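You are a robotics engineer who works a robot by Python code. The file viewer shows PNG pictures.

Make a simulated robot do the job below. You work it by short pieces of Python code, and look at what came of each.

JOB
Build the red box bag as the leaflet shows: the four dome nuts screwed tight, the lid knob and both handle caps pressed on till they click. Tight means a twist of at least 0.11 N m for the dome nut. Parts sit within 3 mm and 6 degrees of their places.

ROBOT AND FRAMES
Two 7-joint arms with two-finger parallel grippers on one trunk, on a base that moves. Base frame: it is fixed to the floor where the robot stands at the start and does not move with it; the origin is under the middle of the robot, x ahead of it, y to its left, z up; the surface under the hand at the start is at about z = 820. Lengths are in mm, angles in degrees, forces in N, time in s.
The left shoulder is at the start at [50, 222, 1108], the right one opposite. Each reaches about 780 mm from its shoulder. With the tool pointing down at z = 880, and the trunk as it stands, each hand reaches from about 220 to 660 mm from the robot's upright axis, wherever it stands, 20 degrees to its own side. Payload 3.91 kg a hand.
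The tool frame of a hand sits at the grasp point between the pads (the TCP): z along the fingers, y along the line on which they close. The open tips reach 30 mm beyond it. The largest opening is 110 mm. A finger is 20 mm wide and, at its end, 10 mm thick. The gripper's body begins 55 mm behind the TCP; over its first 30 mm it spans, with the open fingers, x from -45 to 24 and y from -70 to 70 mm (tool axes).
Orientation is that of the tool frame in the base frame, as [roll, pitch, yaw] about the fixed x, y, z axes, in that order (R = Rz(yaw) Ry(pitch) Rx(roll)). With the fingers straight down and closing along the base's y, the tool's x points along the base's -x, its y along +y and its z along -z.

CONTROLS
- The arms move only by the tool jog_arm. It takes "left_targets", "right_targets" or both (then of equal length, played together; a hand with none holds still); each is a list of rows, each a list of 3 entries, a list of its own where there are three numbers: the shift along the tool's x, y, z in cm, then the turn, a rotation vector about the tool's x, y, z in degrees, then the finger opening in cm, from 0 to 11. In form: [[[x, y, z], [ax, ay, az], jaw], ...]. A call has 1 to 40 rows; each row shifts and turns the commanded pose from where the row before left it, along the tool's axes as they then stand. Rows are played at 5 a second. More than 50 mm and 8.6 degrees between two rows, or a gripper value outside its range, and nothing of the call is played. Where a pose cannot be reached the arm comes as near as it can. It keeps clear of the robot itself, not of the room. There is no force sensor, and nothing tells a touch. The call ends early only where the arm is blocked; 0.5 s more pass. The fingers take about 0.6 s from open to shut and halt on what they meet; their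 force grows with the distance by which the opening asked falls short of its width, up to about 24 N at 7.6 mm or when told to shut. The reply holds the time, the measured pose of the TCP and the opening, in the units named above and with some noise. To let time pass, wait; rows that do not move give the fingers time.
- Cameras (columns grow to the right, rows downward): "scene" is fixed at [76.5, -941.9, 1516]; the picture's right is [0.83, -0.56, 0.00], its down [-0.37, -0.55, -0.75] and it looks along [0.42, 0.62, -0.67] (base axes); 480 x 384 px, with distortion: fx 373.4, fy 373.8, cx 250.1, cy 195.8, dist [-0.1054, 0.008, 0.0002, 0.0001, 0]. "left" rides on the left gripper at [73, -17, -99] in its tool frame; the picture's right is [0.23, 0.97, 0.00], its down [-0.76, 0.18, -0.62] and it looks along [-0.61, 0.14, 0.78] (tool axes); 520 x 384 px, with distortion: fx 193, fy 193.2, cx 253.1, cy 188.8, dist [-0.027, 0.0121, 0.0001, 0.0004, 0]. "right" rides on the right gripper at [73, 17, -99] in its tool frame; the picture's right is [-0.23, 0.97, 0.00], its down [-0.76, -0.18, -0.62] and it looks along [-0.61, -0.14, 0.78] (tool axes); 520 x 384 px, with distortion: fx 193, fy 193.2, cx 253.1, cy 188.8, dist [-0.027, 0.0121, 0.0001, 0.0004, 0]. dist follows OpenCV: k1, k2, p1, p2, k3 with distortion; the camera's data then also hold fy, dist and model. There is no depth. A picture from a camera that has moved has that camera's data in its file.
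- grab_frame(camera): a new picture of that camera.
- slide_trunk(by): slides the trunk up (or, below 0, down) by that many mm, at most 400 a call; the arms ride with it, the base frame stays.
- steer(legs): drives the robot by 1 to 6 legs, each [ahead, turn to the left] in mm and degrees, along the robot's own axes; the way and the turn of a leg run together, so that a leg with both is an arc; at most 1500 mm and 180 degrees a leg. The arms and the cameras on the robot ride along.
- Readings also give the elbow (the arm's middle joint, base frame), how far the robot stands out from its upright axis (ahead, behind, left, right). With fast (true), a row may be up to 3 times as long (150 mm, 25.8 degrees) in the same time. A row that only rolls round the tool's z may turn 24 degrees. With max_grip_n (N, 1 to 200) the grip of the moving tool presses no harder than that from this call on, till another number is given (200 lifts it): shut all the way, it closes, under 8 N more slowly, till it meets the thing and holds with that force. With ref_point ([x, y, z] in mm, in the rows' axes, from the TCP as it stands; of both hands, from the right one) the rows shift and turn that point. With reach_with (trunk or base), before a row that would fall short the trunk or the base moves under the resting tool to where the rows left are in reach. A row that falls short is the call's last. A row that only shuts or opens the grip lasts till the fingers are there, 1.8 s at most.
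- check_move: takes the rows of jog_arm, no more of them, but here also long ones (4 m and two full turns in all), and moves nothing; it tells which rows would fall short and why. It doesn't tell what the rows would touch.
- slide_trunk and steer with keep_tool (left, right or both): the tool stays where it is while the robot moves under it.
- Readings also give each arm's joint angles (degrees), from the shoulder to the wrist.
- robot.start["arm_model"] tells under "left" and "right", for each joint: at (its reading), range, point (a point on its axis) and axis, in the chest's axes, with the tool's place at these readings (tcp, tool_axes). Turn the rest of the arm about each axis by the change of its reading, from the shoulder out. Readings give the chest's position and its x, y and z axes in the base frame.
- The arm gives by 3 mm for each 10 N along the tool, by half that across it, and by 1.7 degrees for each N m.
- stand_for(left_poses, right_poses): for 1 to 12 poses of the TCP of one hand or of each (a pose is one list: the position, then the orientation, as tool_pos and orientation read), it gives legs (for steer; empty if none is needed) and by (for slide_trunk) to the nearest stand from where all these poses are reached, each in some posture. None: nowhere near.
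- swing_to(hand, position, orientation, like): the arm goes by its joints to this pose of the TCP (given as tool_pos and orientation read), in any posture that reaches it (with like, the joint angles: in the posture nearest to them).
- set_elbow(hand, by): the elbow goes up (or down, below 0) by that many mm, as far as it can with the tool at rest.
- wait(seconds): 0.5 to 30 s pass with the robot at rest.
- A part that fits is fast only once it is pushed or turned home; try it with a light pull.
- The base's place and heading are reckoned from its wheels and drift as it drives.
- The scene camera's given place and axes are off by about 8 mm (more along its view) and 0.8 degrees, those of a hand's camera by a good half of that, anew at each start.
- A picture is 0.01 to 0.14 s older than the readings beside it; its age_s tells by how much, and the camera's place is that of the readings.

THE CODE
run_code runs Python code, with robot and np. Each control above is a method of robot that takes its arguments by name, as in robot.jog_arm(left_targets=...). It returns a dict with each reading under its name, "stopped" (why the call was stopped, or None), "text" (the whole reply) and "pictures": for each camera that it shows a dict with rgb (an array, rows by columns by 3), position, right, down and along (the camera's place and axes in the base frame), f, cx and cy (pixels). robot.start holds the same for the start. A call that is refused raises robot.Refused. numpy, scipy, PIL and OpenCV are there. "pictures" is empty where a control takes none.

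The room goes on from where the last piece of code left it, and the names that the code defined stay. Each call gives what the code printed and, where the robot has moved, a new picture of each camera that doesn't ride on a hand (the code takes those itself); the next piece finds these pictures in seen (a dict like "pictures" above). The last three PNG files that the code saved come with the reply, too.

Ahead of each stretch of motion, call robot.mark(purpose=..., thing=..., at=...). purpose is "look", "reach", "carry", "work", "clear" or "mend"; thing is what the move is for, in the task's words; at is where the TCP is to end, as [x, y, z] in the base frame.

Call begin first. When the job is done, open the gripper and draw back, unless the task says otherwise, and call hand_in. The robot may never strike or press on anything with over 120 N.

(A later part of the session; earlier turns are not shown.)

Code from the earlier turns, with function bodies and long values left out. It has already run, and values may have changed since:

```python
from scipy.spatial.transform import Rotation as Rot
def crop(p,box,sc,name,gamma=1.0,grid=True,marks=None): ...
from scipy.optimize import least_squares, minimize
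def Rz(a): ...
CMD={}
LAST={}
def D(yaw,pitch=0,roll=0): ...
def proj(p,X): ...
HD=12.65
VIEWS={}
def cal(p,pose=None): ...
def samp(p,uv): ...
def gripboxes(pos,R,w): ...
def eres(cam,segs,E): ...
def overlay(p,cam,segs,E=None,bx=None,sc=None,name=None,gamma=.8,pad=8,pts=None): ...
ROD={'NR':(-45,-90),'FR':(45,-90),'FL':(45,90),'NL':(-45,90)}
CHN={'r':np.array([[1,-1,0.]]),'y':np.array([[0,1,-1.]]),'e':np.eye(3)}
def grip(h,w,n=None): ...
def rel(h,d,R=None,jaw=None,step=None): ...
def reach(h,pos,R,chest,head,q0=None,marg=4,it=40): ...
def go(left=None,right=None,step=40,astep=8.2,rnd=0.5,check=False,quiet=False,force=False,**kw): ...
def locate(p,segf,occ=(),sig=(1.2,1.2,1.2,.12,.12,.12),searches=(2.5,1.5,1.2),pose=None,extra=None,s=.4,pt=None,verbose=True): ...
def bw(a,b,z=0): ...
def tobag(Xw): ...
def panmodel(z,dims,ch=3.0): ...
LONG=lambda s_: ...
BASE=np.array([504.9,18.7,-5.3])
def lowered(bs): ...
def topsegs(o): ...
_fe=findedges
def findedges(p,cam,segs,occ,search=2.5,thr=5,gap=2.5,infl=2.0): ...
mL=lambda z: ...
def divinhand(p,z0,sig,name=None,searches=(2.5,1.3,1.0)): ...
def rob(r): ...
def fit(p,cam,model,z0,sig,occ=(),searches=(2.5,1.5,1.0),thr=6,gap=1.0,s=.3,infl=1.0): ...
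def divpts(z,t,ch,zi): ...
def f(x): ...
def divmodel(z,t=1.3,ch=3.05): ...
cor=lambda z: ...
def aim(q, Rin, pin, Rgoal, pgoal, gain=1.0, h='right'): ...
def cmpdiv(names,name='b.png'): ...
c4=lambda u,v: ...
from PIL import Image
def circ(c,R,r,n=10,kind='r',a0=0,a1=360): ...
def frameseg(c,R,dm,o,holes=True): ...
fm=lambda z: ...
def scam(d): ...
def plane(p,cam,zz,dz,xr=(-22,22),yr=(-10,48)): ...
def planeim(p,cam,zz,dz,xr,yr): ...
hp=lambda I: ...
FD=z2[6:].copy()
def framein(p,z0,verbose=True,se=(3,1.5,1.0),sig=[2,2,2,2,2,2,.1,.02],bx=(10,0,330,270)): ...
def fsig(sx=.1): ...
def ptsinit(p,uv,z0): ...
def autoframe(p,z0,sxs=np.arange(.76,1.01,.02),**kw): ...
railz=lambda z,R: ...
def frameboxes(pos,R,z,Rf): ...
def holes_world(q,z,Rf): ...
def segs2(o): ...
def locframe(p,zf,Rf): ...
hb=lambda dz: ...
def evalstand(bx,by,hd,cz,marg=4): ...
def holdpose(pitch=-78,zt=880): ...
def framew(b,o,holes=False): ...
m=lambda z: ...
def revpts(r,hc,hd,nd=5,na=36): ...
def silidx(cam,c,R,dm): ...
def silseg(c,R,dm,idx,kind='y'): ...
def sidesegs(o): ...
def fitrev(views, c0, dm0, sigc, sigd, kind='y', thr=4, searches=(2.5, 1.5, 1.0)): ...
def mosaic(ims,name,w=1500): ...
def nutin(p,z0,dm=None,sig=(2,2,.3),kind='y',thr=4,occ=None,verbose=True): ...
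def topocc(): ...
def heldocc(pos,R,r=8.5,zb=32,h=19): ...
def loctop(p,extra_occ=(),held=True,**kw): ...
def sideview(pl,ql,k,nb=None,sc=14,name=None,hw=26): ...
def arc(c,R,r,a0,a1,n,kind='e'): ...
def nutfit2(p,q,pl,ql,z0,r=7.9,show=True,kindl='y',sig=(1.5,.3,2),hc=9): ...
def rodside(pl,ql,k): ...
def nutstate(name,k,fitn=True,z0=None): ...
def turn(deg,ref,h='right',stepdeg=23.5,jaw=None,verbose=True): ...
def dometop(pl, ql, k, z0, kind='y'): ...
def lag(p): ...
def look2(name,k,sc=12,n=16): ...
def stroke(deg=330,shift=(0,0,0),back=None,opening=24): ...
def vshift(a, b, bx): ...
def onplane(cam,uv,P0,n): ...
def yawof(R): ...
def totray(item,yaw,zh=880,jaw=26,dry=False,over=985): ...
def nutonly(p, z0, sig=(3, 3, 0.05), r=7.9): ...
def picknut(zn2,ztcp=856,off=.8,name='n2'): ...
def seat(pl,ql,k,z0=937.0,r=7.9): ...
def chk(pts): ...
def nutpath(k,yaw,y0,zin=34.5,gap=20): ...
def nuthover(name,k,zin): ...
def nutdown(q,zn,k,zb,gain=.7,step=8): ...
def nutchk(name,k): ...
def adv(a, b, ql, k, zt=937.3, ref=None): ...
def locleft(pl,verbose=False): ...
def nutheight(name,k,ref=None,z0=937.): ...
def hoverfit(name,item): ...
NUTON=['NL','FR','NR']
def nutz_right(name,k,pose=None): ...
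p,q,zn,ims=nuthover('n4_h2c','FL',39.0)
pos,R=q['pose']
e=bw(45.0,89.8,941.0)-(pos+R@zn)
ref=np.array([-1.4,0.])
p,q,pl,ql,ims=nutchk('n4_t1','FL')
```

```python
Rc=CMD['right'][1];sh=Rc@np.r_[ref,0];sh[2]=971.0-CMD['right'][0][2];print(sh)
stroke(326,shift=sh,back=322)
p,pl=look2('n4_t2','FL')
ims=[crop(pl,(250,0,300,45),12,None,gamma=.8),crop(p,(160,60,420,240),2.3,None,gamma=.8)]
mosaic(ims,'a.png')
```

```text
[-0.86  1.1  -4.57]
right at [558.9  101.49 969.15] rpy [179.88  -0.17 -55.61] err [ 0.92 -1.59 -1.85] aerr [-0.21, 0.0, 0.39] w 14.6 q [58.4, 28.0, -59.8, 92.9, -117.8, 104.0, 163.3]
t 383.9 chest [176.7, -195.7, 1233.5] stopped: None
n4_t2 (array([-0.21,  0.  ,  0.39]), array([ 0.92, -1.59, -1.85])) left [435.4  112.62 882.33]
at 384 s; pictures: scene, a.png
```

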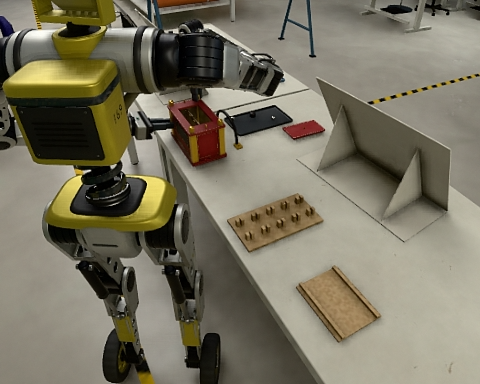

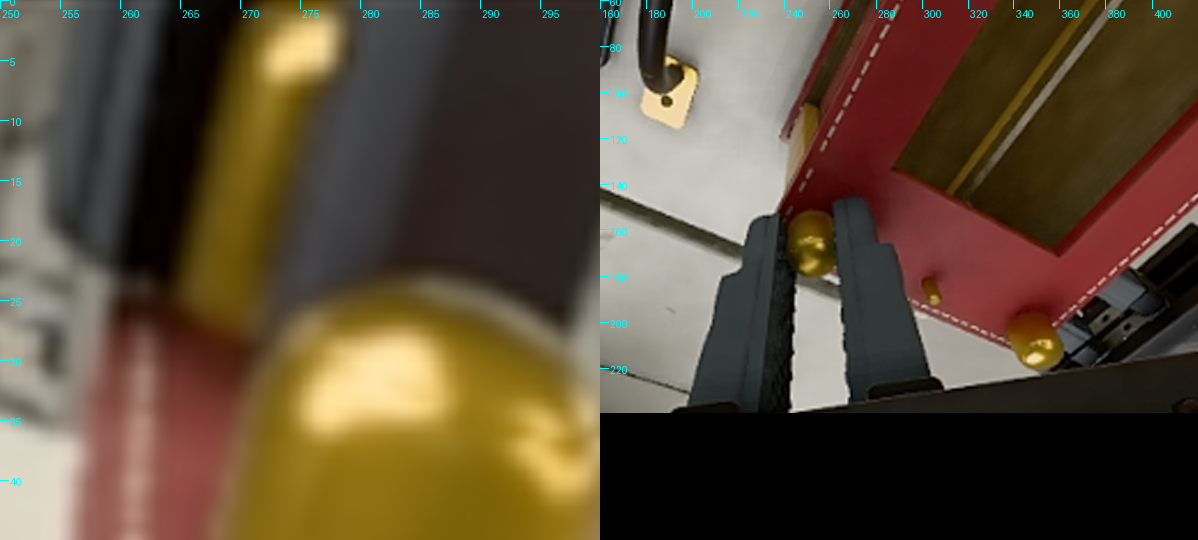

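```python
def hl(name,box_=(268,0,284,12)):
    im=VIEWS[name]['rgb'].astype(float);x0,y0,x1,y1=box_;s=im[y0:y1,x0:x1];w=np.clip(s[:,:,0]-(s[:,:,0].max()-60),0,None)
    ys,xs=np.mgrid[y0:y1,x0:x1];return round((w*xs).sum()/w.sum(),2),round((w*ys).sum()/w.sum(),2)
ims=[]
for i in (3,4):
    stroke(326)
    p,pl=look2(f'n4_t{i}','FL');ims.append(crop(pl,(250,0,300,45),10,None,gamma=.8))
print([hl(f'n4_t{i}L') for i in (1,2,3,4)])
mosaic(ims+[crop(p,(160,60,420,240),2.3,None,gamma=.8)],'a.png')
```

```text
right at [559.   100.5  971.23] rpy [-179.74   -0.03  -55.94] err [ 1.02 -2.58  0.23] aerr [0.12, -0.23, 0.06] w 14.8 q [58.7, 28.4, -60.2, 93.4, -117.5, 103.6, 163.9]
t 391.2 chest [176.7, -195.8, 1233.6] stopped: None
n4_t3 (array([ 0.12, -0.23,  0.06]), array([ 1.02, -2.58,  0.23])) left [435.16 112.74 882.45]
right at [559.36 100.37 971.33] rpy [-179.74   -0.04  -56.31] err [ 1.38 -2.71  0.33] aerr [0.12, -0.24, -0.31] w 15.1 q [59.0, 28.7, -60.6, 93.6, -117.0, 103.5, 164.4]
t 398.6 chest [176.7, -195.5, 1233.6] stopped: None
n4_t4 (array([ 0.12, -0.24, -0.31]), array([ 1.38, -2.71,  0.33])) left [435.41 112.71 882.51]
[(np.float64(275.43), np.float64(2.89)), (np.float64(275.05), np.float64(4.13)), (np.float64(274.98), np.float64(4.79)), (np.float64(274.92), np.float64(5.78))]
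at 399 s; pictures: scene, a.png
```

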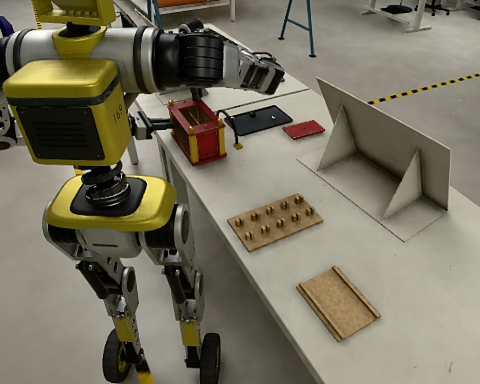

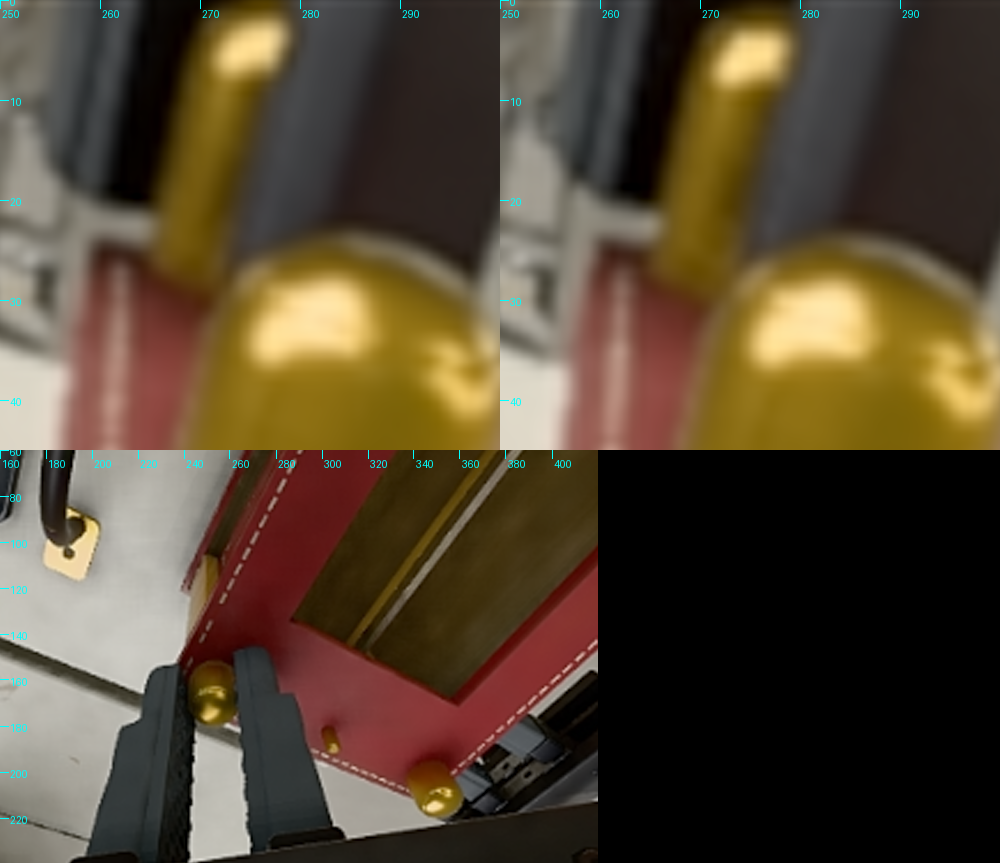

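```python
stroke(320,back=326)
turn(4,None,stepdeg=1.0)
p,pl=look2('n4_t5','FL')
print([hl(f'n4_t{i}L') for i in (1,2,3,4,5)])
mosaic([crop(pl,(250,0,300,45),10,None,gamma=.8),crop(p,(160,60,420,240),2.3,None,gamma=.8)],'a.png')
```

```text
right at [558.11 101.29 971.82] rpy [-179.66   -0.07  -49.9 ] err [ 0.13 -1.79  0.82] aerr [0.17, -0.31, 0.1] w 15.1 q [59.6, 28.9, -61.3, 93.5, -116.5, 102.9, 158.2]
t 405.8 chest [176.7, -195.6, 1233.6] stopped: None
right at [558.72 102.08 972.27] rpy [-179.63   -0.11  -53.62] err [ 0.74 -1.    1.27] aerr [0.13, -0.37, 0.38] w 14.7 q [59.4, 28.6, -61.0, 93.4, -117.0, 103.3, 161.9]
t 406.8 chest [176.7, -195.7, 1233.6] stopped: None
n4_t5 (array([ 0.13, -0.37,  0.38]), array([ 0.74, -1.  ,  1.27])) left [436.08 112.33 880.26]
[(np.float64(275.43), np.float64(2.89)), (np.float64(275.05), np.float64(4.13)), (np.float64(274.98), np.float64(4.79)), (np.float64(274.92), np.float64(5.78)), (np.float64(275.02), np.float64(7.21))]
at 407 s; pictures: scene, a.png
```

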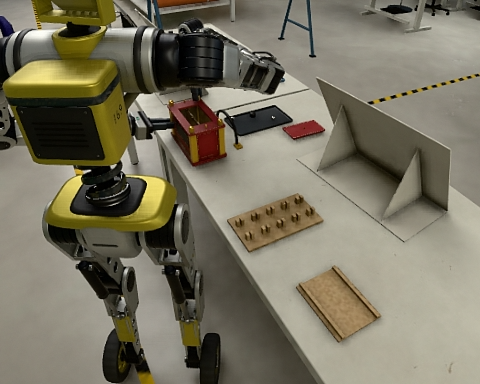

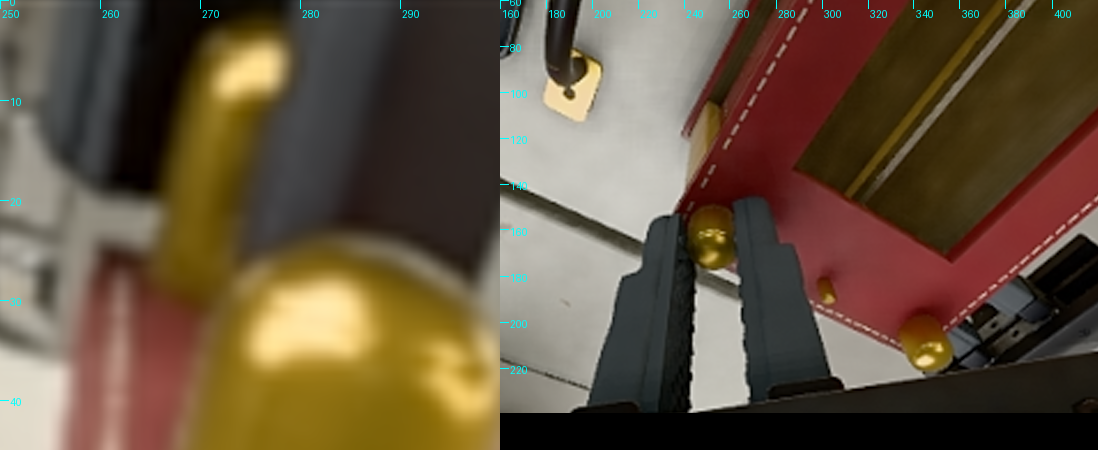

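```python
out=[]
for nm in ['n4_fL']+[f'n4_t{i}L' for i in (1,2,3,4,5)]:
    pl=VIEWS[nm];ql=locleft(pl);c=bw(*ROD['FL'],0);d=ql['position']-c;d[2]=0;d/=np.linalg.norm(d);t=np.array([-d[1],d[0],0])
    ss,zs=np.meshgrid(np.arange(-14,10,.1),np.arange(960,928,-.1))
    im=samp(pl,proj(ql,c+np.outer(ss.ravel(),t)+np.outer(zs.ravel(),[0,0,1]))).reshape(*ss.shape,3)
    w=np.clip(im[:,:,0]-(im[:170,:,0].max()-60),0,None)*(zs>945)
    print(nm,round((w*zs).sum()/max(w.sum(),1e-6),2),round((w*ss).sum()/max(w.sum(),1e-6),2))
    out.append(Image.fromarray(np.clip(im,0,255).astype(np.uint8)))
W=Image.new('RGB',(240*6,320))
for i,o in enumerate(out): W.paste(o,(240*i,0))
W.save('a.png')
```

```text
n4_fL 950.76 -12.34
n4_t1L 953.31 -3.11
n4_t2L 952.58 -3.34
n4_t3L 952.03 -3.3
n4_t4L 951.43 -3.32
n4_t5L 950.92 -3.11
at 407 s; pictures: a.png
```

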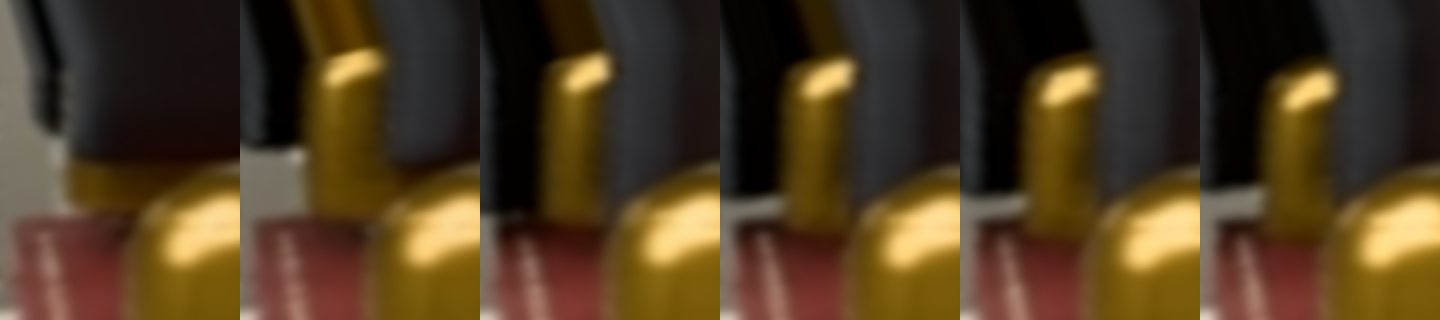

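```python
def flz(nm):
    pl=VIEWS[nm];ql=locleft(pl);c=bw(*ROD['FL'],0);d=ql['position']-c;d[2]=0;d/=np.linalg.norm(d);t=np.array([-d[1],d[0],0])
    ss,zs=np.meshgrid(np.arange(-14,10,.1),np.arange(960,928,-.1))
    im=samp(pl,proj(ql,c+np.outer(ss.ravel(),t)+np.outer(zs.ravel(),[0,0,1]))).reshape(*ss.shape,3)
    w=np.clip(im[:,:,0]-(im[:170,:,0].max()-60),0,None)*(zs>945)
    print(nm,round((w*zs).sum()/max(w.sum(),1e-6),2),round((w*ss).sum()/max(w.sum(),1e-6),2))
    return Image.fromarray(np.clip(im,0,255).astype(np.uint8))
stroke(186,shift=(0,0,-.8),back=190)
turn(4,None,stepdeg=1.0)
p,pl=look2('n4_t6','FL')
W=Image.new('RGB',(240*2,320))
for i,nm in enumerate(['n4_t5L','n4_t6L']): W.paste(flz(nm),(240*i,0))
mosaic([W,crop(p,(160,60,420,240),2.3,None,gamma=.8)],'a.png')
```

```text
right at [559.56 102.49 971.25] rpy [-179.71    0.28  -49.9 ] err [ 1.58 -0.59  1.05] aerr [0.4, -0.04, 0.09] w 14.6 q [60.1, 29.1, -62.2, 93.4, -115.9, 102.1, 158.4]
t 411.9 chest [176.6, -195.6, 1233.6] stopped: None
right at [558.61 102.49 971.88] rpy [-179.87    0.03  -53.93] err [ 0.63 -0.58  1.68] aerr [0.1, -0.09, 0.07] w 14.7 q [59.8, 28.8, -61.7, 93.2, -116.2, 102.6, 162.2]
t 412.9 chest [176.6, -195.6, 1233.5] stopped: None
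n4_t6 (array([ 0.1 , -0.09,  0.07]), array([ 0.63, -0.58,  1.68])) left [435.99 112.3  880.28]
n4_t5L 950.92 -3.11
n4_t6L 950.82 -3.29
at 413 s; pictures: scene, a.png
```

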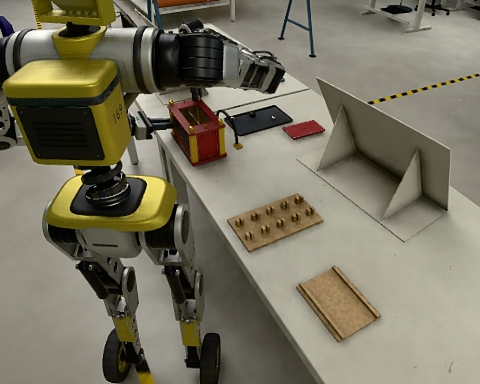

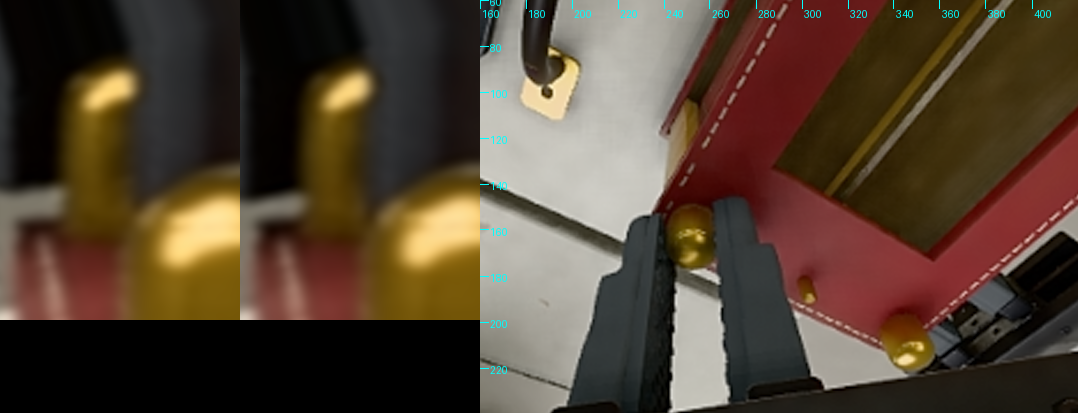

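```python
def locbest(p,occ=None,starts=((0,0,0),(0,1.5,0),(0,-1.5,0),(1.5,0,0),(-1.5,0,0),(0,0,1.5),(0,0,-1.5))):
    best=None
    for dd in starts:
        pos0=(p['cmd'][0]+p['meas'][0]+p['read'][0])/3+np.array(dd,float)
        q=locate(p,lambda o:framew(BASE,o),topocc()+(heldocc(pos0,p['meas'][1]) if occ is None else occ),sig=(1.5,1.5,1.5,.2,.2,.4),searches=(2.5,1.5,1.0),pose=(pos0,p['meas'][1]),verbose=False)
        sc=(np.abs(eres(q,q['sg'],q['E']))<.35).sum()
        if best is None or sc>best[0]: best=(sc,q)
    return best
for i in range(1,7):
    p=VIEWS[f'n4_t{i}'];sc,q=locbest(p)
    print(i,sc,'pose-cmd',(q['pose'][0]-p['cmd'][0]).round(2),np.degrees(Rot.from_matrix(q['pose'][1]@p['cmd'][1].T).as_rotvec()).round(2),'lag',lag(p)[0],'bag',tobag(q['pose'][0]).round(2))
print([k for k in VIEWS if k[0]=='n'])
```

```text
1 430 pose-cmd [ 0.33 -0.18  2.22] [-0.11 -0.29  0.36] lag [-0.07 -0.15  0.05] bag [[ 46.21  88.18 977.79]]
2 451 pose-cmd [ 0.09  0.28 -0.48] [-0.26 -0.07  0.57] lag [-0.21  0.    0.39] bag [[ 44.96  89.64 970.52]]
3 469 pose-cmd [ 0.19 -0.39  1.61] [ 0.14 -0.42  0.46] lag [ 0.12 -0.23  0.06] bag [[ 45.12  88.97 972.61]]
4 454 pose-cmd [ 0.77 -1.21  2.18] [ 0.01 -0.45  0.05] lag [ 0.12 -0.24 -0.31] bag [[ 45.78  88.22 973.18]]
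5 414 pose-cmd [ 0.02 -0.44  5.59] [-0.16 -1.84  0.92] lag [ 0.13 -0.37  0.38] bag [[ 44.96  88.91 976.59]]
6 445 pose-cmd [-0.31  0.41  2.64] [ 0.15 -0.36  0.68] lag [ 0.1  -0.09  0.07] bag [[ 44.55  89.73 972.84]]
['n_R0', 'n_L0', 'n_R1', 'n_L1', 'n1_h', 'n_L2', 'n1_o', 'n_L3', 'n1_s', 'n_L4', 'n1_h2', 'n_L5', 'n1_h3', 'n_L6', 'n1_h4', 'n1_h4L', 'n1_h5', 'n1_h5L', 'n1_t1', 'n1_t1L', 'n1_t2', 'n1_t2L', 'n1_t3', 'n1_t3L', 'n1_t4', 'n1_t4L', 'n1_t5', 'n1_t5L', 'n2_h', 'n2_s', 'n_L7', 'n2_h2', 'n2_h3', 'n2_h3L', 'n2_h4', 'n2_h4L', 'n2_t1', 'n2_t1L', 'n2_t1b', 'n2_t1bL', 'n2_t2', 'n2_t2L', 'n2_t3', 'n2_t3L', 'n2_t4', 'n2_t4L', 'n2_t5', 'n2_t5L', 'n2_t5b', 'n2_t5bL', 'n3_h', 'n3_s', 'n3_h2', 'n3_h3', 'n3_h3L', 'n3_h4', 'n3_t1', 'n3_t2', 'n3_t3', 'n3_t4', 'n3_t5', 'n3_t5b', 'n3_t5L', 'n3_rel', 'n3_t6', 'n3_t6b', 'n3_rel2', 'n4_h', 'n4_o', 'n4_s', 'n4_h2', 'n4_h2L', 'n4_h2Lb', 'n4_h2b', 'n4_h2Lc', 'n4_h2c', 'n4_d', 'n4_dL', 'n4_e', 'n4_eL', 'n4_f', 'n4_fL', 'n4_t1', 'n4_t1L', 'n4_t2', 'n4_t2L', 'n4_t3', 'n4_t3L', 'n4_t4', 'n4_t4L', 'n4_t5', 'n4_t5L', 'n4_t6', 'n4_t6L']
at 413 s; pictures: none, as the robot has not moved
```

```python
for nm in ['n1_t5','n2_t1','n2_t1b','n2_t4','n2_t5','n2_t5b','n3_t4','n3_t5','n3_t5b','n3_t6','n3_t6b','n4_t5','n4_t6']:
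    p=VIEWS[nm];sc,q=locbest(p,starts=((0,0,0),(0,1.5,0),(0,-1.5,0),(1.5,0,0),(-1.5,0,0),(0,0,1.5),(0,0,-1.5),(0,1.5,1.5),(1.5,0,1.5)))
    print(nm,sc,'pose-cmd',(q['pose'][0]-p['cmd'][0]).round(2),np.degrees(Rot.from_matrix(q['pose'][1]@p['cmd'][1].T).as_rotvec()).round(2),'lag',lag(p)[0],'tcp z',q['pose'][0][2].round(1),'w',p['w'],'yaw',round(yawof(p['cmd'][1]),1))
```

```text
n1_t5 272 pose-cmd [ 0.36 -0.51  0.53] [-0.03 -0.36  0.49] lag [0.06 0.07 0.31] tcp z 971.4 w 15.0 yaw -40.0
n2_t1 32 pose-cmd [ 0.71 -1.29  1.02] [-0.2  -0.03  0.01] lag [-0.09  0.08 -0.04] tcp z 972.3 w 14.7 yaw -42.0
n2_t1b 29 pose-cmd [ 0.55 -1.54  1.38] [-0.14 -0.07  0.3 ] lag [-0.08 -0.01  0.29] tcp z 972.7 w 14.7 yaw -46.0
n2_t4 25 pose-cmd [-0.17 -0.56  0.13] [ 0.02 -0.16 -0.28] lag [ 0.05 -0.15  0.07] tcp z 970.8 w 14.5 yaw -46.0
n2_t5 33 pose-cmd [-0.61 -0.02  0.79] [-0.38 -0.01  0.47] lag [-0.37  0.04  0.13] tcp z 971.9 w 14.8 yaw -46.0
n2_t5b 29 pose-cmd [-0.47 -0.16  0.89] [-0.35 -0.11  0.71] lag [-0.32 -0.03  0.6 ] tcp z 972.0 w 14.7 yaw -48.4
n3_t4 349 pose-cmd [-0.28  0.57 -0.15] [ 0.09 -0.78  0.24] lag [ 0.11 -0.19  0.36] tcp z 969.8 w 14.8 yaw -6.0
n3_t5 349 pose-cmd [0.33 0.63 1.52] [-0.16 -0.56 -0.04] lag [-0.15 -0.18 -0.02] tcp z 971.0 w 15.0 yaw -6.0
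n3_t5b 396 pose-cmd [0.23 0.46 1.52] [ 0.07 -0.4   0.52] lag [0.21 0.04 0.54] tcp z 971.0 w 14.9 yaw -9.0
n3_t6 356 pose-cmd [0.35 0.67 0.82] [ 0.1  -0.33  0.51] lag [0.16 0.04 0.55] tcp z 970.3 w 15.7 yaw -5.0
n3_t6b 398 pose-cmd [0.34 0.51 0.95] [ 0.03 -0.35  0.69] lag [0.08 0.02 0.56] tcp z 970.5 w 15.6 yaw -9.0
n4_t5 417 pose-cmd [-0.04 -0.33  5.5 ] [-0.22 -1.83  0.98] lag [ 0.13 -0.37  0.38] tcp z 976.5 w 14.7 yaw -54.0
n4_t6 445 pose-cmd [-0.31  0.41  2.64] [ 0.15 -0.36  0.68] lag [ 0.1  -0.09  0.07] tcp z 972.8 w 14.7 yaw -54.0
at 413 s; pictures: none, as the robot has not moved
```

```python
if 'FL' not in NUTON: NUTON.append('FL')
print(NUTON, VIEWS['n1_t5']['cmd'][0], bw(*ROD['NL'],0), bw(*ROD['FL'],0), CMD['right'][0])
c=CMD['right'][0].copy();t=np.r_[bw(*ROD['NL'],0)[:2],969.8]
w=[(np.r_[c[:2],996],D(-54+65),24),(np.r_[(c[:2]+t[:2])/2,1000],D(-54+172),24),(np.r_[t[:2],996],D(-54+280),24),(t,D(290),24)]
q_=LAST['right_joint angles']
for a in w:
    e,q_,el=reach('right',a[0],a[1],np.array(LAST['chest position']),HD,q0=q_);print(round(e,1),q_.round(),el.round())
```

```text
['NL', 'FR', 'NR', 'FL'] [468.66 111.77 970.9 ] [468.55 112.27   0.  ] [558.14 103.72   0.  ] [557.98 103.08 970.2 ]
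0.3 [  67.   31.  -68.   94. -109.  101.  100.] [ 642. -169. 1138.]
0.0 [  74.   28.  -77.   97. -104.   97.    2.] [ 640. -150. 1162.]
0.0 [  78.   24.  -85.   99. -100.   92.  -98.] [ 630. -127. 1179.]
0.3 [  79.   24.  -90.   98. -101.   87. -162.] [ 630. -126. 1179.]
at 413 s; pictures: none, as the robot has not moved
```

```python
robot.mark(purpose='reach',thing='dome nut',at=t.round(1).tolist())
grip('right',25)
w=[(np.r_[c[:2],994],D(-54+50),25,9),(np.r_[(c[:2]+t[:2])/2,1000],D(-54+165),25,20),(np.r_[t[:2],996],D(-54+275),25,20),(t,D(290),25,7)]
go(right=w,astep=21,fast=True,force=True,rnd=.3)
p,pl=look2('n1_r0','NL');sc,q=locbest(p)
print(sc,'pose-cmd',(q['pose'][0]-p['cmd'][0]).round(2),'bag',tobag(q['pose'][0]).round(2))
mosaic([nutheight('n1_r0L','NL'),overlay(p,q,q['sg'],q['E'],(160,60,420,240),3,None,gamma=.8)],'a.png')
```

```text
right at [558.62 100.42 969.32] rpy [-179.91   -0.    -53.96] err [ 0.64 -2.66 -0.88] aerr [0.05, -0.07, 0.04] w 24.9 q [59.7, 28.9, -61.8, 93.3, -116.2, 102.5, 162.4]
t 414.1 chest [176.4, -195.8, 1233.6] stopped: None
right at [468.8  110.05 968.92] rpy [179.97  -0.14 -69.81] err [ 0.25 -2.22 -0.88] aerr [-0.14, -0.02, 0.19] w 24.9 q [78.8, 23.7, -90.2, 98.2, -100.8, 86.8, -161.8]
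t 418.4 chest [176.4, -195.8, 1233.6] stopped: None
n1_r0 (array([-0.14, -0.02,  0.19]), array([ 0.25, -2.22, -0.88])) left [435.96 112.33 880.5 ]
310 pose-cmd [-1.26 -0.16  0.05] bag [[-46.24  89.73 969.85]]
n1_r0L top 953.73 highlight z 951.55 s -3.27
at 418 s; pictures: scene, a.png
```

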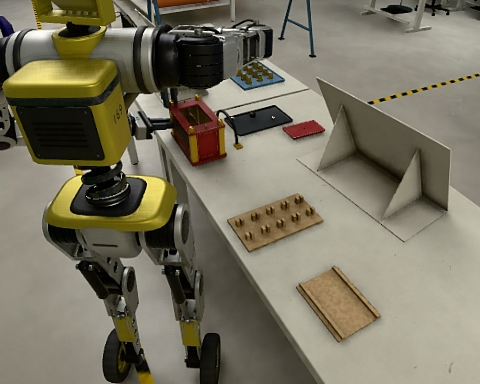

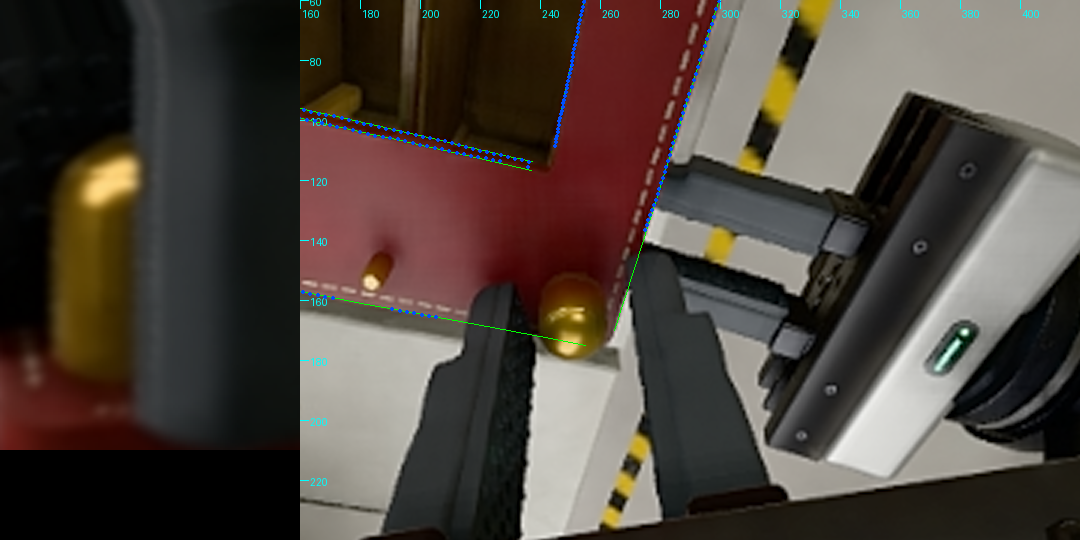

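```python
robot.mark(purpose='work',thing='dome nut',at=t.round(1).tolist())
go(right=[rel('right',[0.9,0,0])],rnd=0,quiet=True)
grip('right',0)
turn(326,None)
p,pl=look2('n1_r1','NL');I1=nutheight('n1_r1L','NL')
stroke(322,back=326)
turn(4,None,stepdeg=1.0)
p,pl=look2('n1_r2','NL');I2=nutheight('n1_r2L','NL');sc,q=locbest(p)
print(sc,'pose-cmd',(q['pose'][0]-p['cmd'][0]).round(2),np.degrees(Rot.from_matrix(q['pose'][1]@p['cmd'][1].T).as_rotvec()).round(2),'bag',tobag(q['pose'][0]).round(2))
mosaic([nutheight('n1_t5L','NL'),I1,I2,overlay(p,q,q['sg'],q['E'],(160,60,420,240),3,None,gamma=.8)],'a.png')
```

```text
right at [468.99 111.02 968.43] rpy [179.93  -0.04 -70.06] err [-0.46 -1.25 -1.37] aerr [-0.06, 0.05, -0.06] w 15.2 q [78.9, 23.9, -90.2, 98.1, -100.7, 86.8, -161.9]
t 419.4 chest [176.4, -195.8, 1233.5] stopped: None
right at [468.95 111.9  968.26] rpy [-179.96   -0.12  -36.01] err [-0.5  -0.37 -1.54] aerr [-0.04, -0.12, -0.01] w 15.1 q [62.4, 21.2, -70.1, 98.1, -114.5, 101.8, 159.4]
t 422.8 chest [175.6, -196.3, 1232.8] stopped: None
n1_r1 (array([-0.04, -0.12, -0.01]), array([-0.5 , -0.37, -1.54])) left [435.9  112.33 880.54]
n1_r1L top 954.12 highlight z 950.8 s -2.82
right at [470.96 110.29 968.61] rpy [179.98  -0.07 -31.86] err [ 1.51 -1.98 -1.19] aerr [-0.05, -0.05, 0.14] w 15.2 q [62.6, 21.4, -70.3, 98.3, -114.4, 101.7, 155.3]
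t 430.1 chest [175.6, -196.3, 1232.8] stopped: None
right at [469.63 109.86 968.44] rpy [-179.97   -0.22  -35.96] err [ 0.18 -2.41 -1.36] aerr [-0.1, -0.19, 0.04] w 15.1 q [62.3, 21.2, -69.9, 98.2, -114.8, 102.2, 159.3]
t 431.1 chest [175.8, -196.4, 1232.8] stopped: None
n1_r2 (array([-0.1 , -0.19,  0.04]), array([ 0.18, -2.41, -1.36])) left [435.71 112.42 880.14]
n1_r2L top 953.67 highlight z 950.31 s -2.85
266 pose-cmd [-0.66 -1.06  0.27] [-0.26 -0.64  0.62] bag [[-44.67  88.97 970.07]]
n1_t5L top 954.7 highlight z 951.13 s -3.99
at 431 s; pictures: scene, a.png
```

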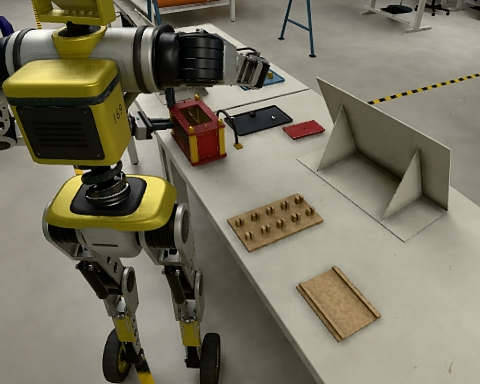

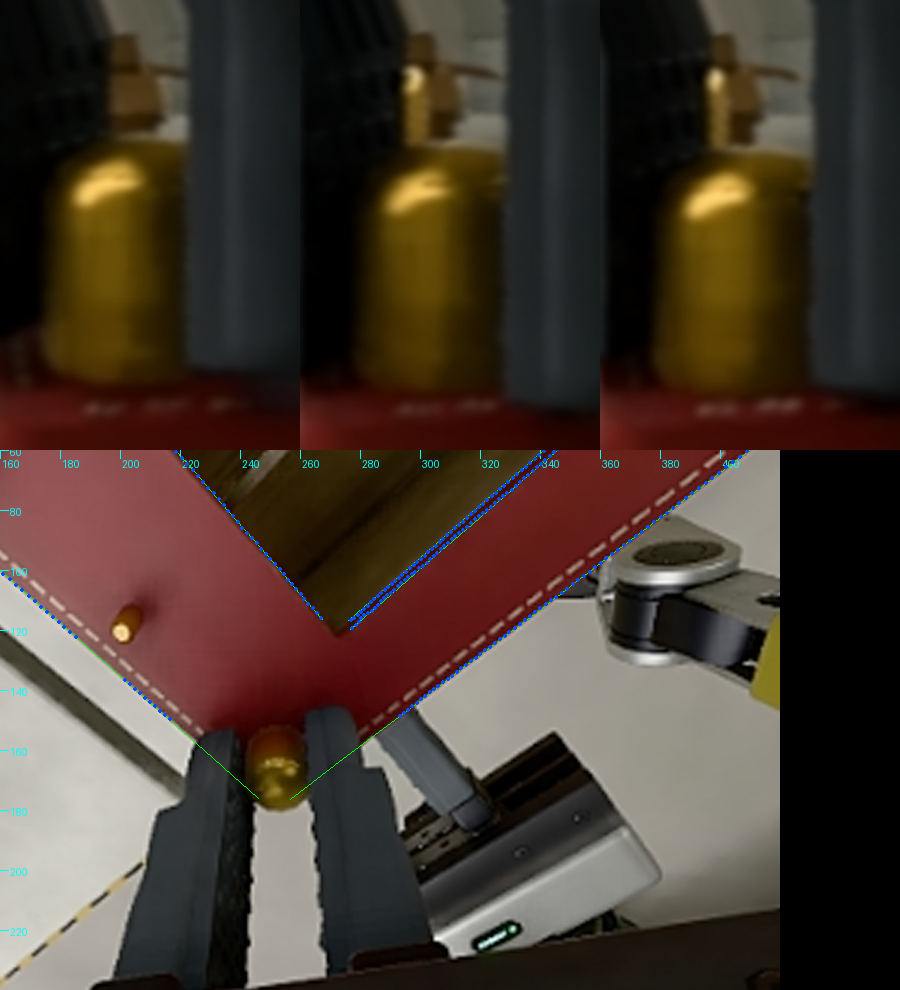

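```python
stroke(206,back=210)
turn(4,None,stepdeg=1.0)
p,pl=look2('n1_r3','NL');I3=nutheight('n1_r3L','NL');sc,q=locbest(p)
print(sc,'pose-cmd',(q['pose'][0]-p['cmd'][0]).round(2),np.degrees(Rot.from_matrix(q['pose'][1]@p['cmd'][1].T).as_rotvec()).round(2),'bag',tobag(q['pose'][0]).round(2))
mosaic([I1,I2,I3,overlay(p,q,q['sg'],q['E'],(160,60,420,240),3,None,gamma=.8)],'a.png')
```

```text
right at [471.02 111.24 969.34] rpy [-179.83   -0.24  -31.79] err [ 1.57 -1.03 -0.46] aerr [0.01, -0.3, 0.21] w 14.8 q [62.8, 21.5, -70.6, 98.3, -114.3, 101.5, 155.4]
t 436.3 chest [175.6, -196.3, 1232.8] stopped: None
right at [470.35 110.77 969.19] rpy [-179.85   -0.2   -35.87] err [ 0.89 -1.5  -0.61] aerr [0.01, -0.25, 0.13] w 14.8 q [62.5, 21.3, -70.2, 98.3, -114.7, 101.8, 159.2]
t 437.4 chest [175.5, -196.4, 1232.8] stopped: None
n1_r3 (array([ 0.01, -0.25,  0.13]), array([ 0.89, -1.5 , -0.61])) left [435.73 112.43 880.46]
n1_r3L top 953.61 highlight z 950.32 s -3.04
177 pose-cmd [-1.48 -1.43 -0.72] [-0.7  -1.39  0.91] bag [[-45.44  88.52 969.08]]
at 437 s; pictures: scene, a.png
```

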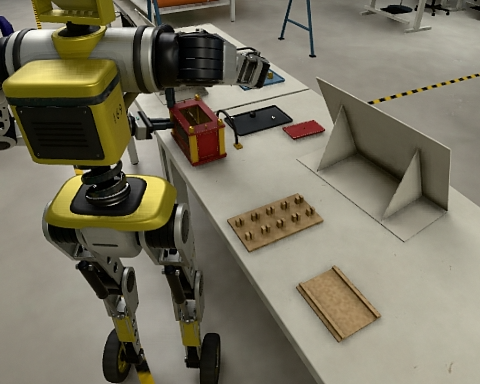

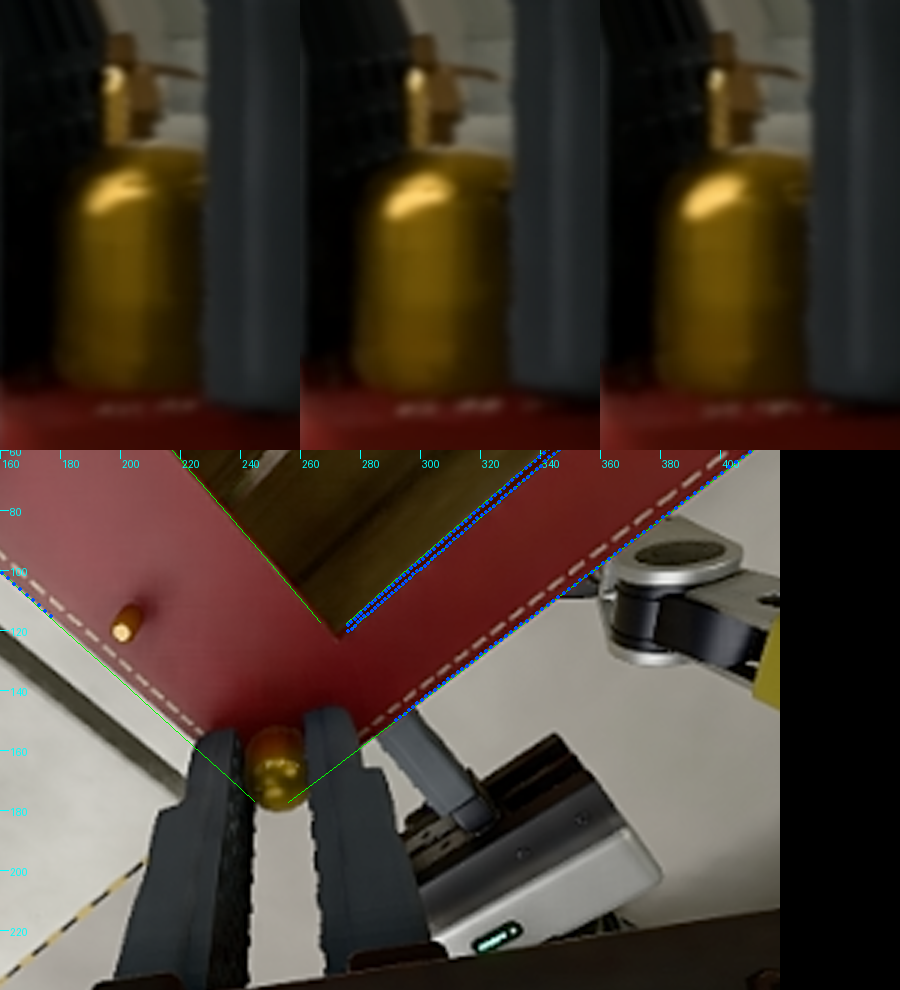

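```python
cands=[]
for k,v in VIEWS.items():
    try:
        if 'meas' in v: vv=cal(v,v['meas'])
        else: vv=v
        d=np.array([858,-99,830.])-vv['position'];dist=np.linalg.norm(d)
        if d@vv['along']<=0: continue
        u=proj(vv,np.array([[858,-99,830.]]))[0]
        if 10<u[0]<510 and 5<u[1]<375: cands.append((round(dist),k,u.round()))
    except Exception as e: pass
cands.sort(key=lambda a:a[0]);print(cands[:16])
import os;print(sorted(os.listdir('.'))[:60])
```

```text
[(194, 'n3_s', array([318., 229.])), (209, 'n3_h', array([313., 212.])), (215, 'n4_o', array([ 65., 188.])), (215, 'n4_s', array([ 64., 188.])), (227, 'n4_h', array([ 81., 176.])), (239, 'n1_o', array([ 18., 196.])), (239, 'n1_s', array([ 17., 196.])), (261, 'n1_h', array([ 53., 171.])), (297, 'n2_s', array([ 62., 258.])), (307, 'n2_h', array([ 77., 240.])), (369, 'd_open', array([373., 259.])), (369, 'd_shut', array([374., 259.])), (399, 'd_h', array([366., 225.])), (423, 'd_h4', array([292., 285.])), (437, 'n_R1', array([400., 195.])), (438, 'n_R0', array([400., 193.]))]
['.link', '.mark', '.new', '.shown', 'a.png', 'b.png', 'c.png', 'left0.png', 'now.json', 'pics', 'printed.txt', 'right0.png', 'scene0.png', 'scene_now.png']
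at 437 s; pictures: none, as the robot has not moved
```

```python
ims=[]
for k in ['n3_s','n3_h','n4_s','n4_h','n1_h','n2_h']:
    v=VIEWS[k];vv=cal(v,v['meas']);u=proj(vv,np.array([[858,-99,830.]]))[0]
    ims.append(crop(v,(u[0]-75,u[1]-60,u[0]+75,u[1]+60),3.3,None,gamma=.7));print(k,np.array(vv['position']).round())
mosaic(ims,'a.png')
```

```text
n3_s [843.  53. 949.]
n3_h [841.  53. 972.]
n4_s [758.  48. 952.]
n4_h [757.  49. 970.]
n1_h [660. -26. 983.]
n2_h [623.  41. 969.]
at 437 s; pictures: a.png
```

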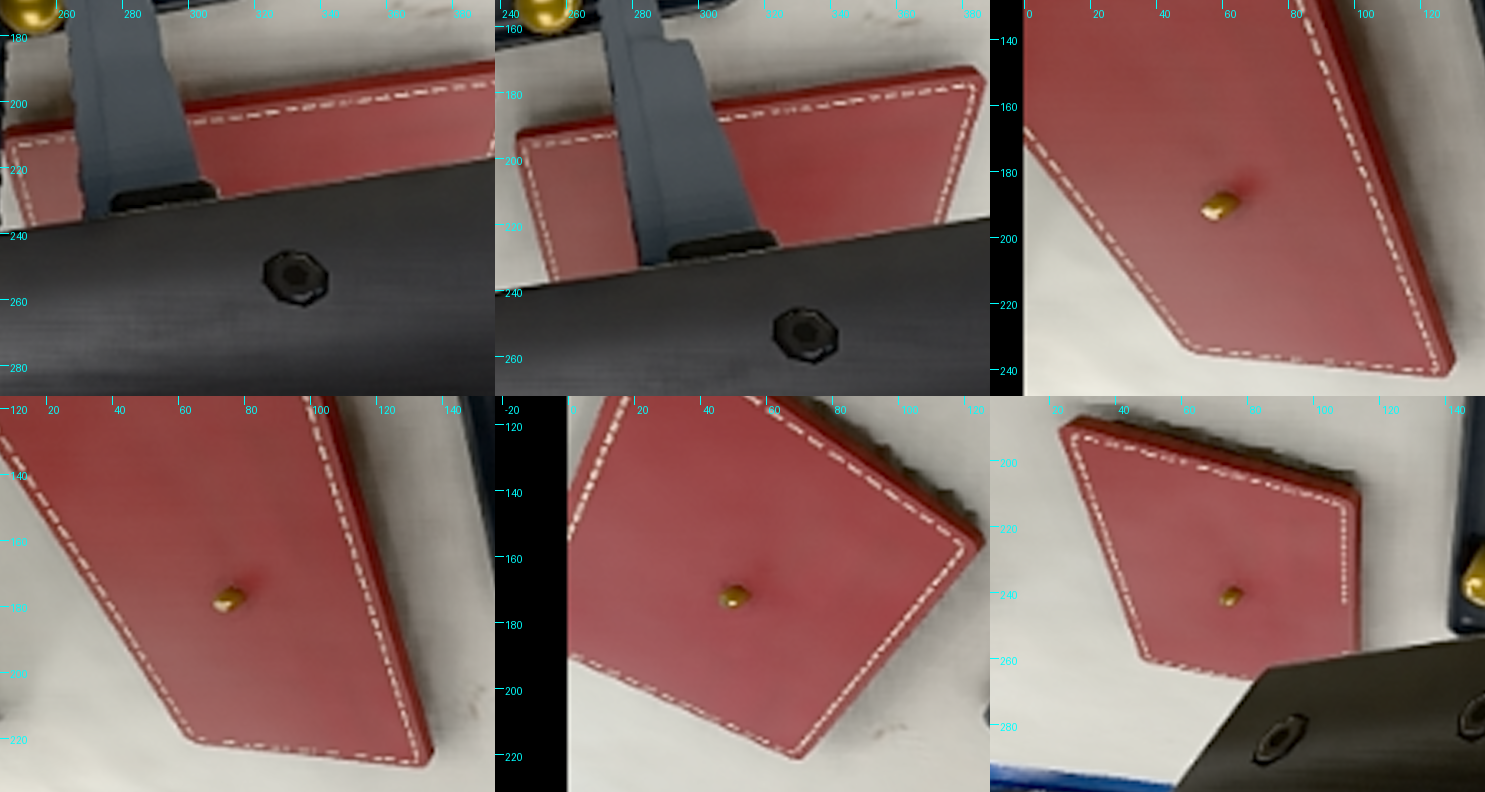

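```python
print(FD,CHN)
def lidseg(c,R,dm,o,both=True):
    # c: centre of the lid's top face; local x = long axis
    hx,hy,th=dm[:3];l=(o-c)@R;S_=[]
    for ax,h,g in ((0,hx,hy),(1,hy,hx)):
        for s_ in (-1,1):
            def sg(d,z,gg,kind):
                a=np.array([0,0,z],float);b_=a.copy();a[ax]=b_[ax]=s_*d;a[1-ax]=-gg;b_[1-ax]=gg;S_.append((c+R@a,c+R@b_,kind))
            sg(h,-th if s_*l[ax]>h else 0,g-6,'r')
    return S_
vs=['n3_s','n3_h','n4_s','n4_h','n1_h','n1_s','n2_h','n2_s']
cams={k:cal(VIEWS[k],((VIEWS[k]['meas'][0]+VIEWS[k]['cmd'][0])/2,VIEWS[k]['meas'][1])) for k in vs}
x0=np.array([858,-99,830,-7,65,38,6.]);x=x0.copy()
mod=lambda x,o:lidseg(x[:3],Rz(x[3]),x[4:7],o)
for se in (6,4,2.5,1.5):
    dat=[(k,_fe(VIEWS[k],cams[k],mod(x,cams[k]['position']),gripboxes(*VIEWS[k]['meas'],VIEWS[k]['w']),se,5,2,2)) for k in vs]
    f=lambda x:np.concatenate([eres(cams[k],mod(x,cams[k]['position']),E) for k,E in dat])
    x=least_squares(lambda x:np.r_[rob(f(x)/.5),(x-x0)/[5,5,3,5,5,5,2]],x).x
    print(x.round(2),[len(E) for k,E in dat],np.median(np.abs(f(x))).round(2))
LID=x.copy()
ims=[]
for k,E in dat:
    if k in ('n3_h','n4_s','n4_h','n1_h','n2_h','n2_s'):
        u=proj(cams[k],[x[:3]])[0];ims.append(overlay(VIEWS[k],cams[k],mod(x,cams[k]['position'])+[(x[:3],x[:3]+[0,0,6],'e')],E,(int(u[0]-75),int(u[1]-60),int(u[0]+75),int(u[1]+60)),3.3,None,gamma=.7))
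mosaic(ims,'a.png')
```

```text
[ 57.48 102.46  33.92  61.97   5.93   2.63] {'r': array([[ 1., -1.,  0.]]), 'y': array([[ 0.,  1., -1.]]), 'e': array([[1., 0., 0.],
       [0., 1., 0.],
       [0., 0., 1.]])}
[ 857.15 -100.02  831.62   -7.7    64.18   36.78    7.04] [44, 60, 176, 194, 137, 117, 77, 65] 0.65
[857.07 -99.98 831.65  -7.7   64.23  36.8    7.01] [42, 55, 170, 190, 132, 113, 75, 63] 0.6
[856.87 -99.85 831.65  -7.69  64.44  36.9    6.74] [42, 55, 170, 173, 132, 113, 75, 63] 0.56
[ 856.96 -100.07  831.54   -7.8    64.44   36.81    6.91] [42, 55, 171, 133, 132, 78, 76, 63] 0.43
at 437 s; pictures: a.png
```

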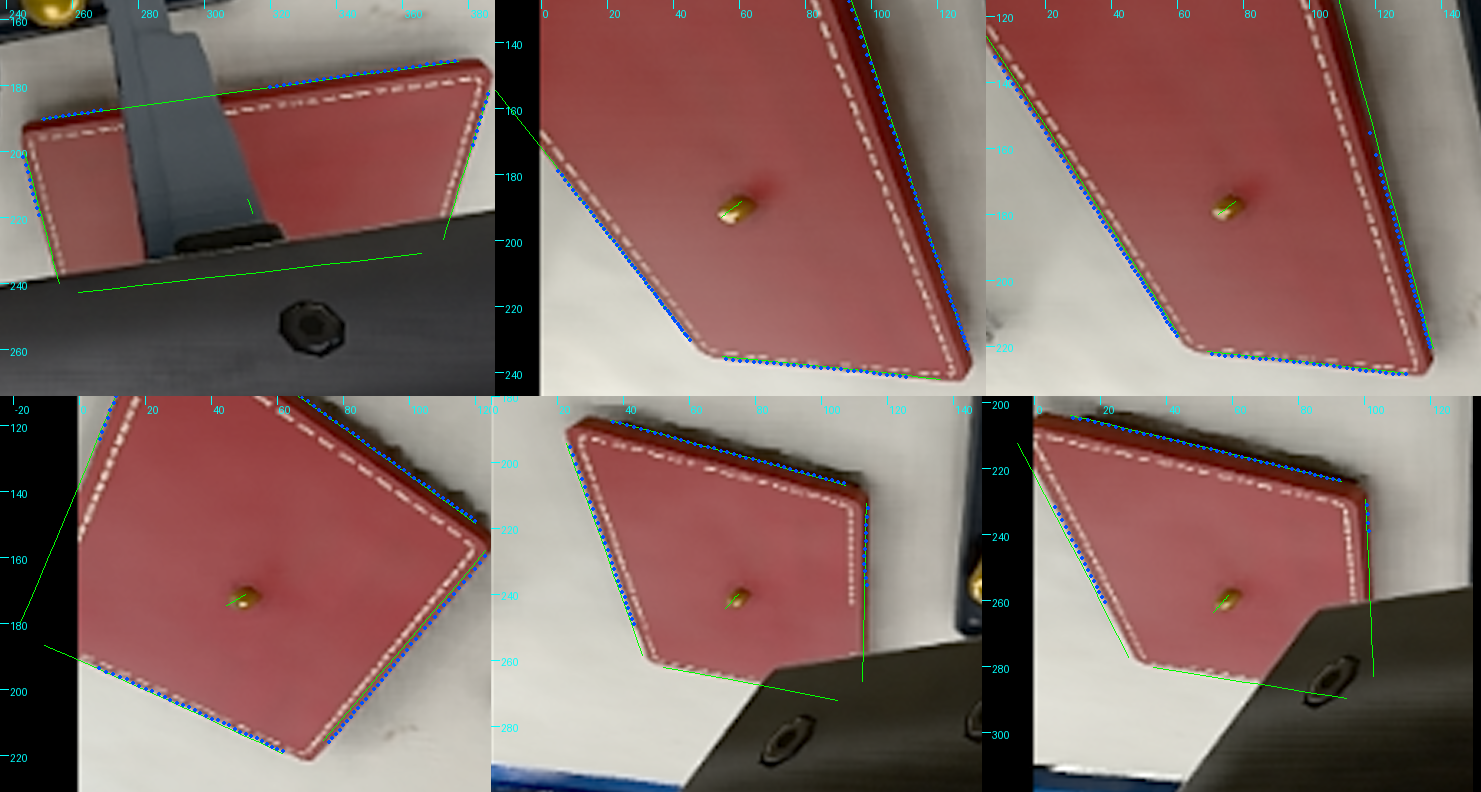

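```python
c=CMD['right'][0].copy();t=np.array([857,-100,886.]);f=lambda a:c[:2]+(t[:2]-c[:2])*a
w=[(np.r_[c[:2],1000],D(-34),26,16),(np.r_[f(.3),1003],D(-27),55),(np.r_[f(.58),985],D(-19),85),(np.r_[f(.95),925],D(-9),94,30),(t,D(-7.8),94,20)]
q_=LAST['right_joint angles']
for a in w+[(t-[0,0,33],D(-7.8))]:
    e,q_,el=reach('right',a[0],a[1],np.array(LAST['chest position']),HD,q0=q_);print(a[0].round(),round(e,1),q_.round(),el.round())
go(right=w+[(t-[0,0,33],D(-7.8),94,20)],check=True)
```

```text
[ 469.  112. 1000.] 0.0 [  66.   21.  -68.   99. -111.  105.  158.] [ 611. -130. 1122.]
[ 586.   49. 1003.] 0.0 [  64.   42.  -64.  103. -107.  102.  136.] [ 660. -225. 1139.]
[694. -11. 985.] 0.0 [  61.   56.  -62.   96. -105.   95.  108.] [ 672. -298. 1154.]
[838. -89. 925.] 0.3 [  58.   60.  -62.   68. -104.   83.   67.] [ 670. -321. 1154.]
[ 857. -100.  886.] 0.1 [  56.   57.  -63.   58. -104.   78.   59.] [ 667. -308. 1140.]
[ 857. -100.  853.] 0.1 [  54.   54.  -64.   52. -104.   74.   57.] [ 663. -296. 1126.]
20 rows; every row is in reach
at 437 s; pictures: scene
```

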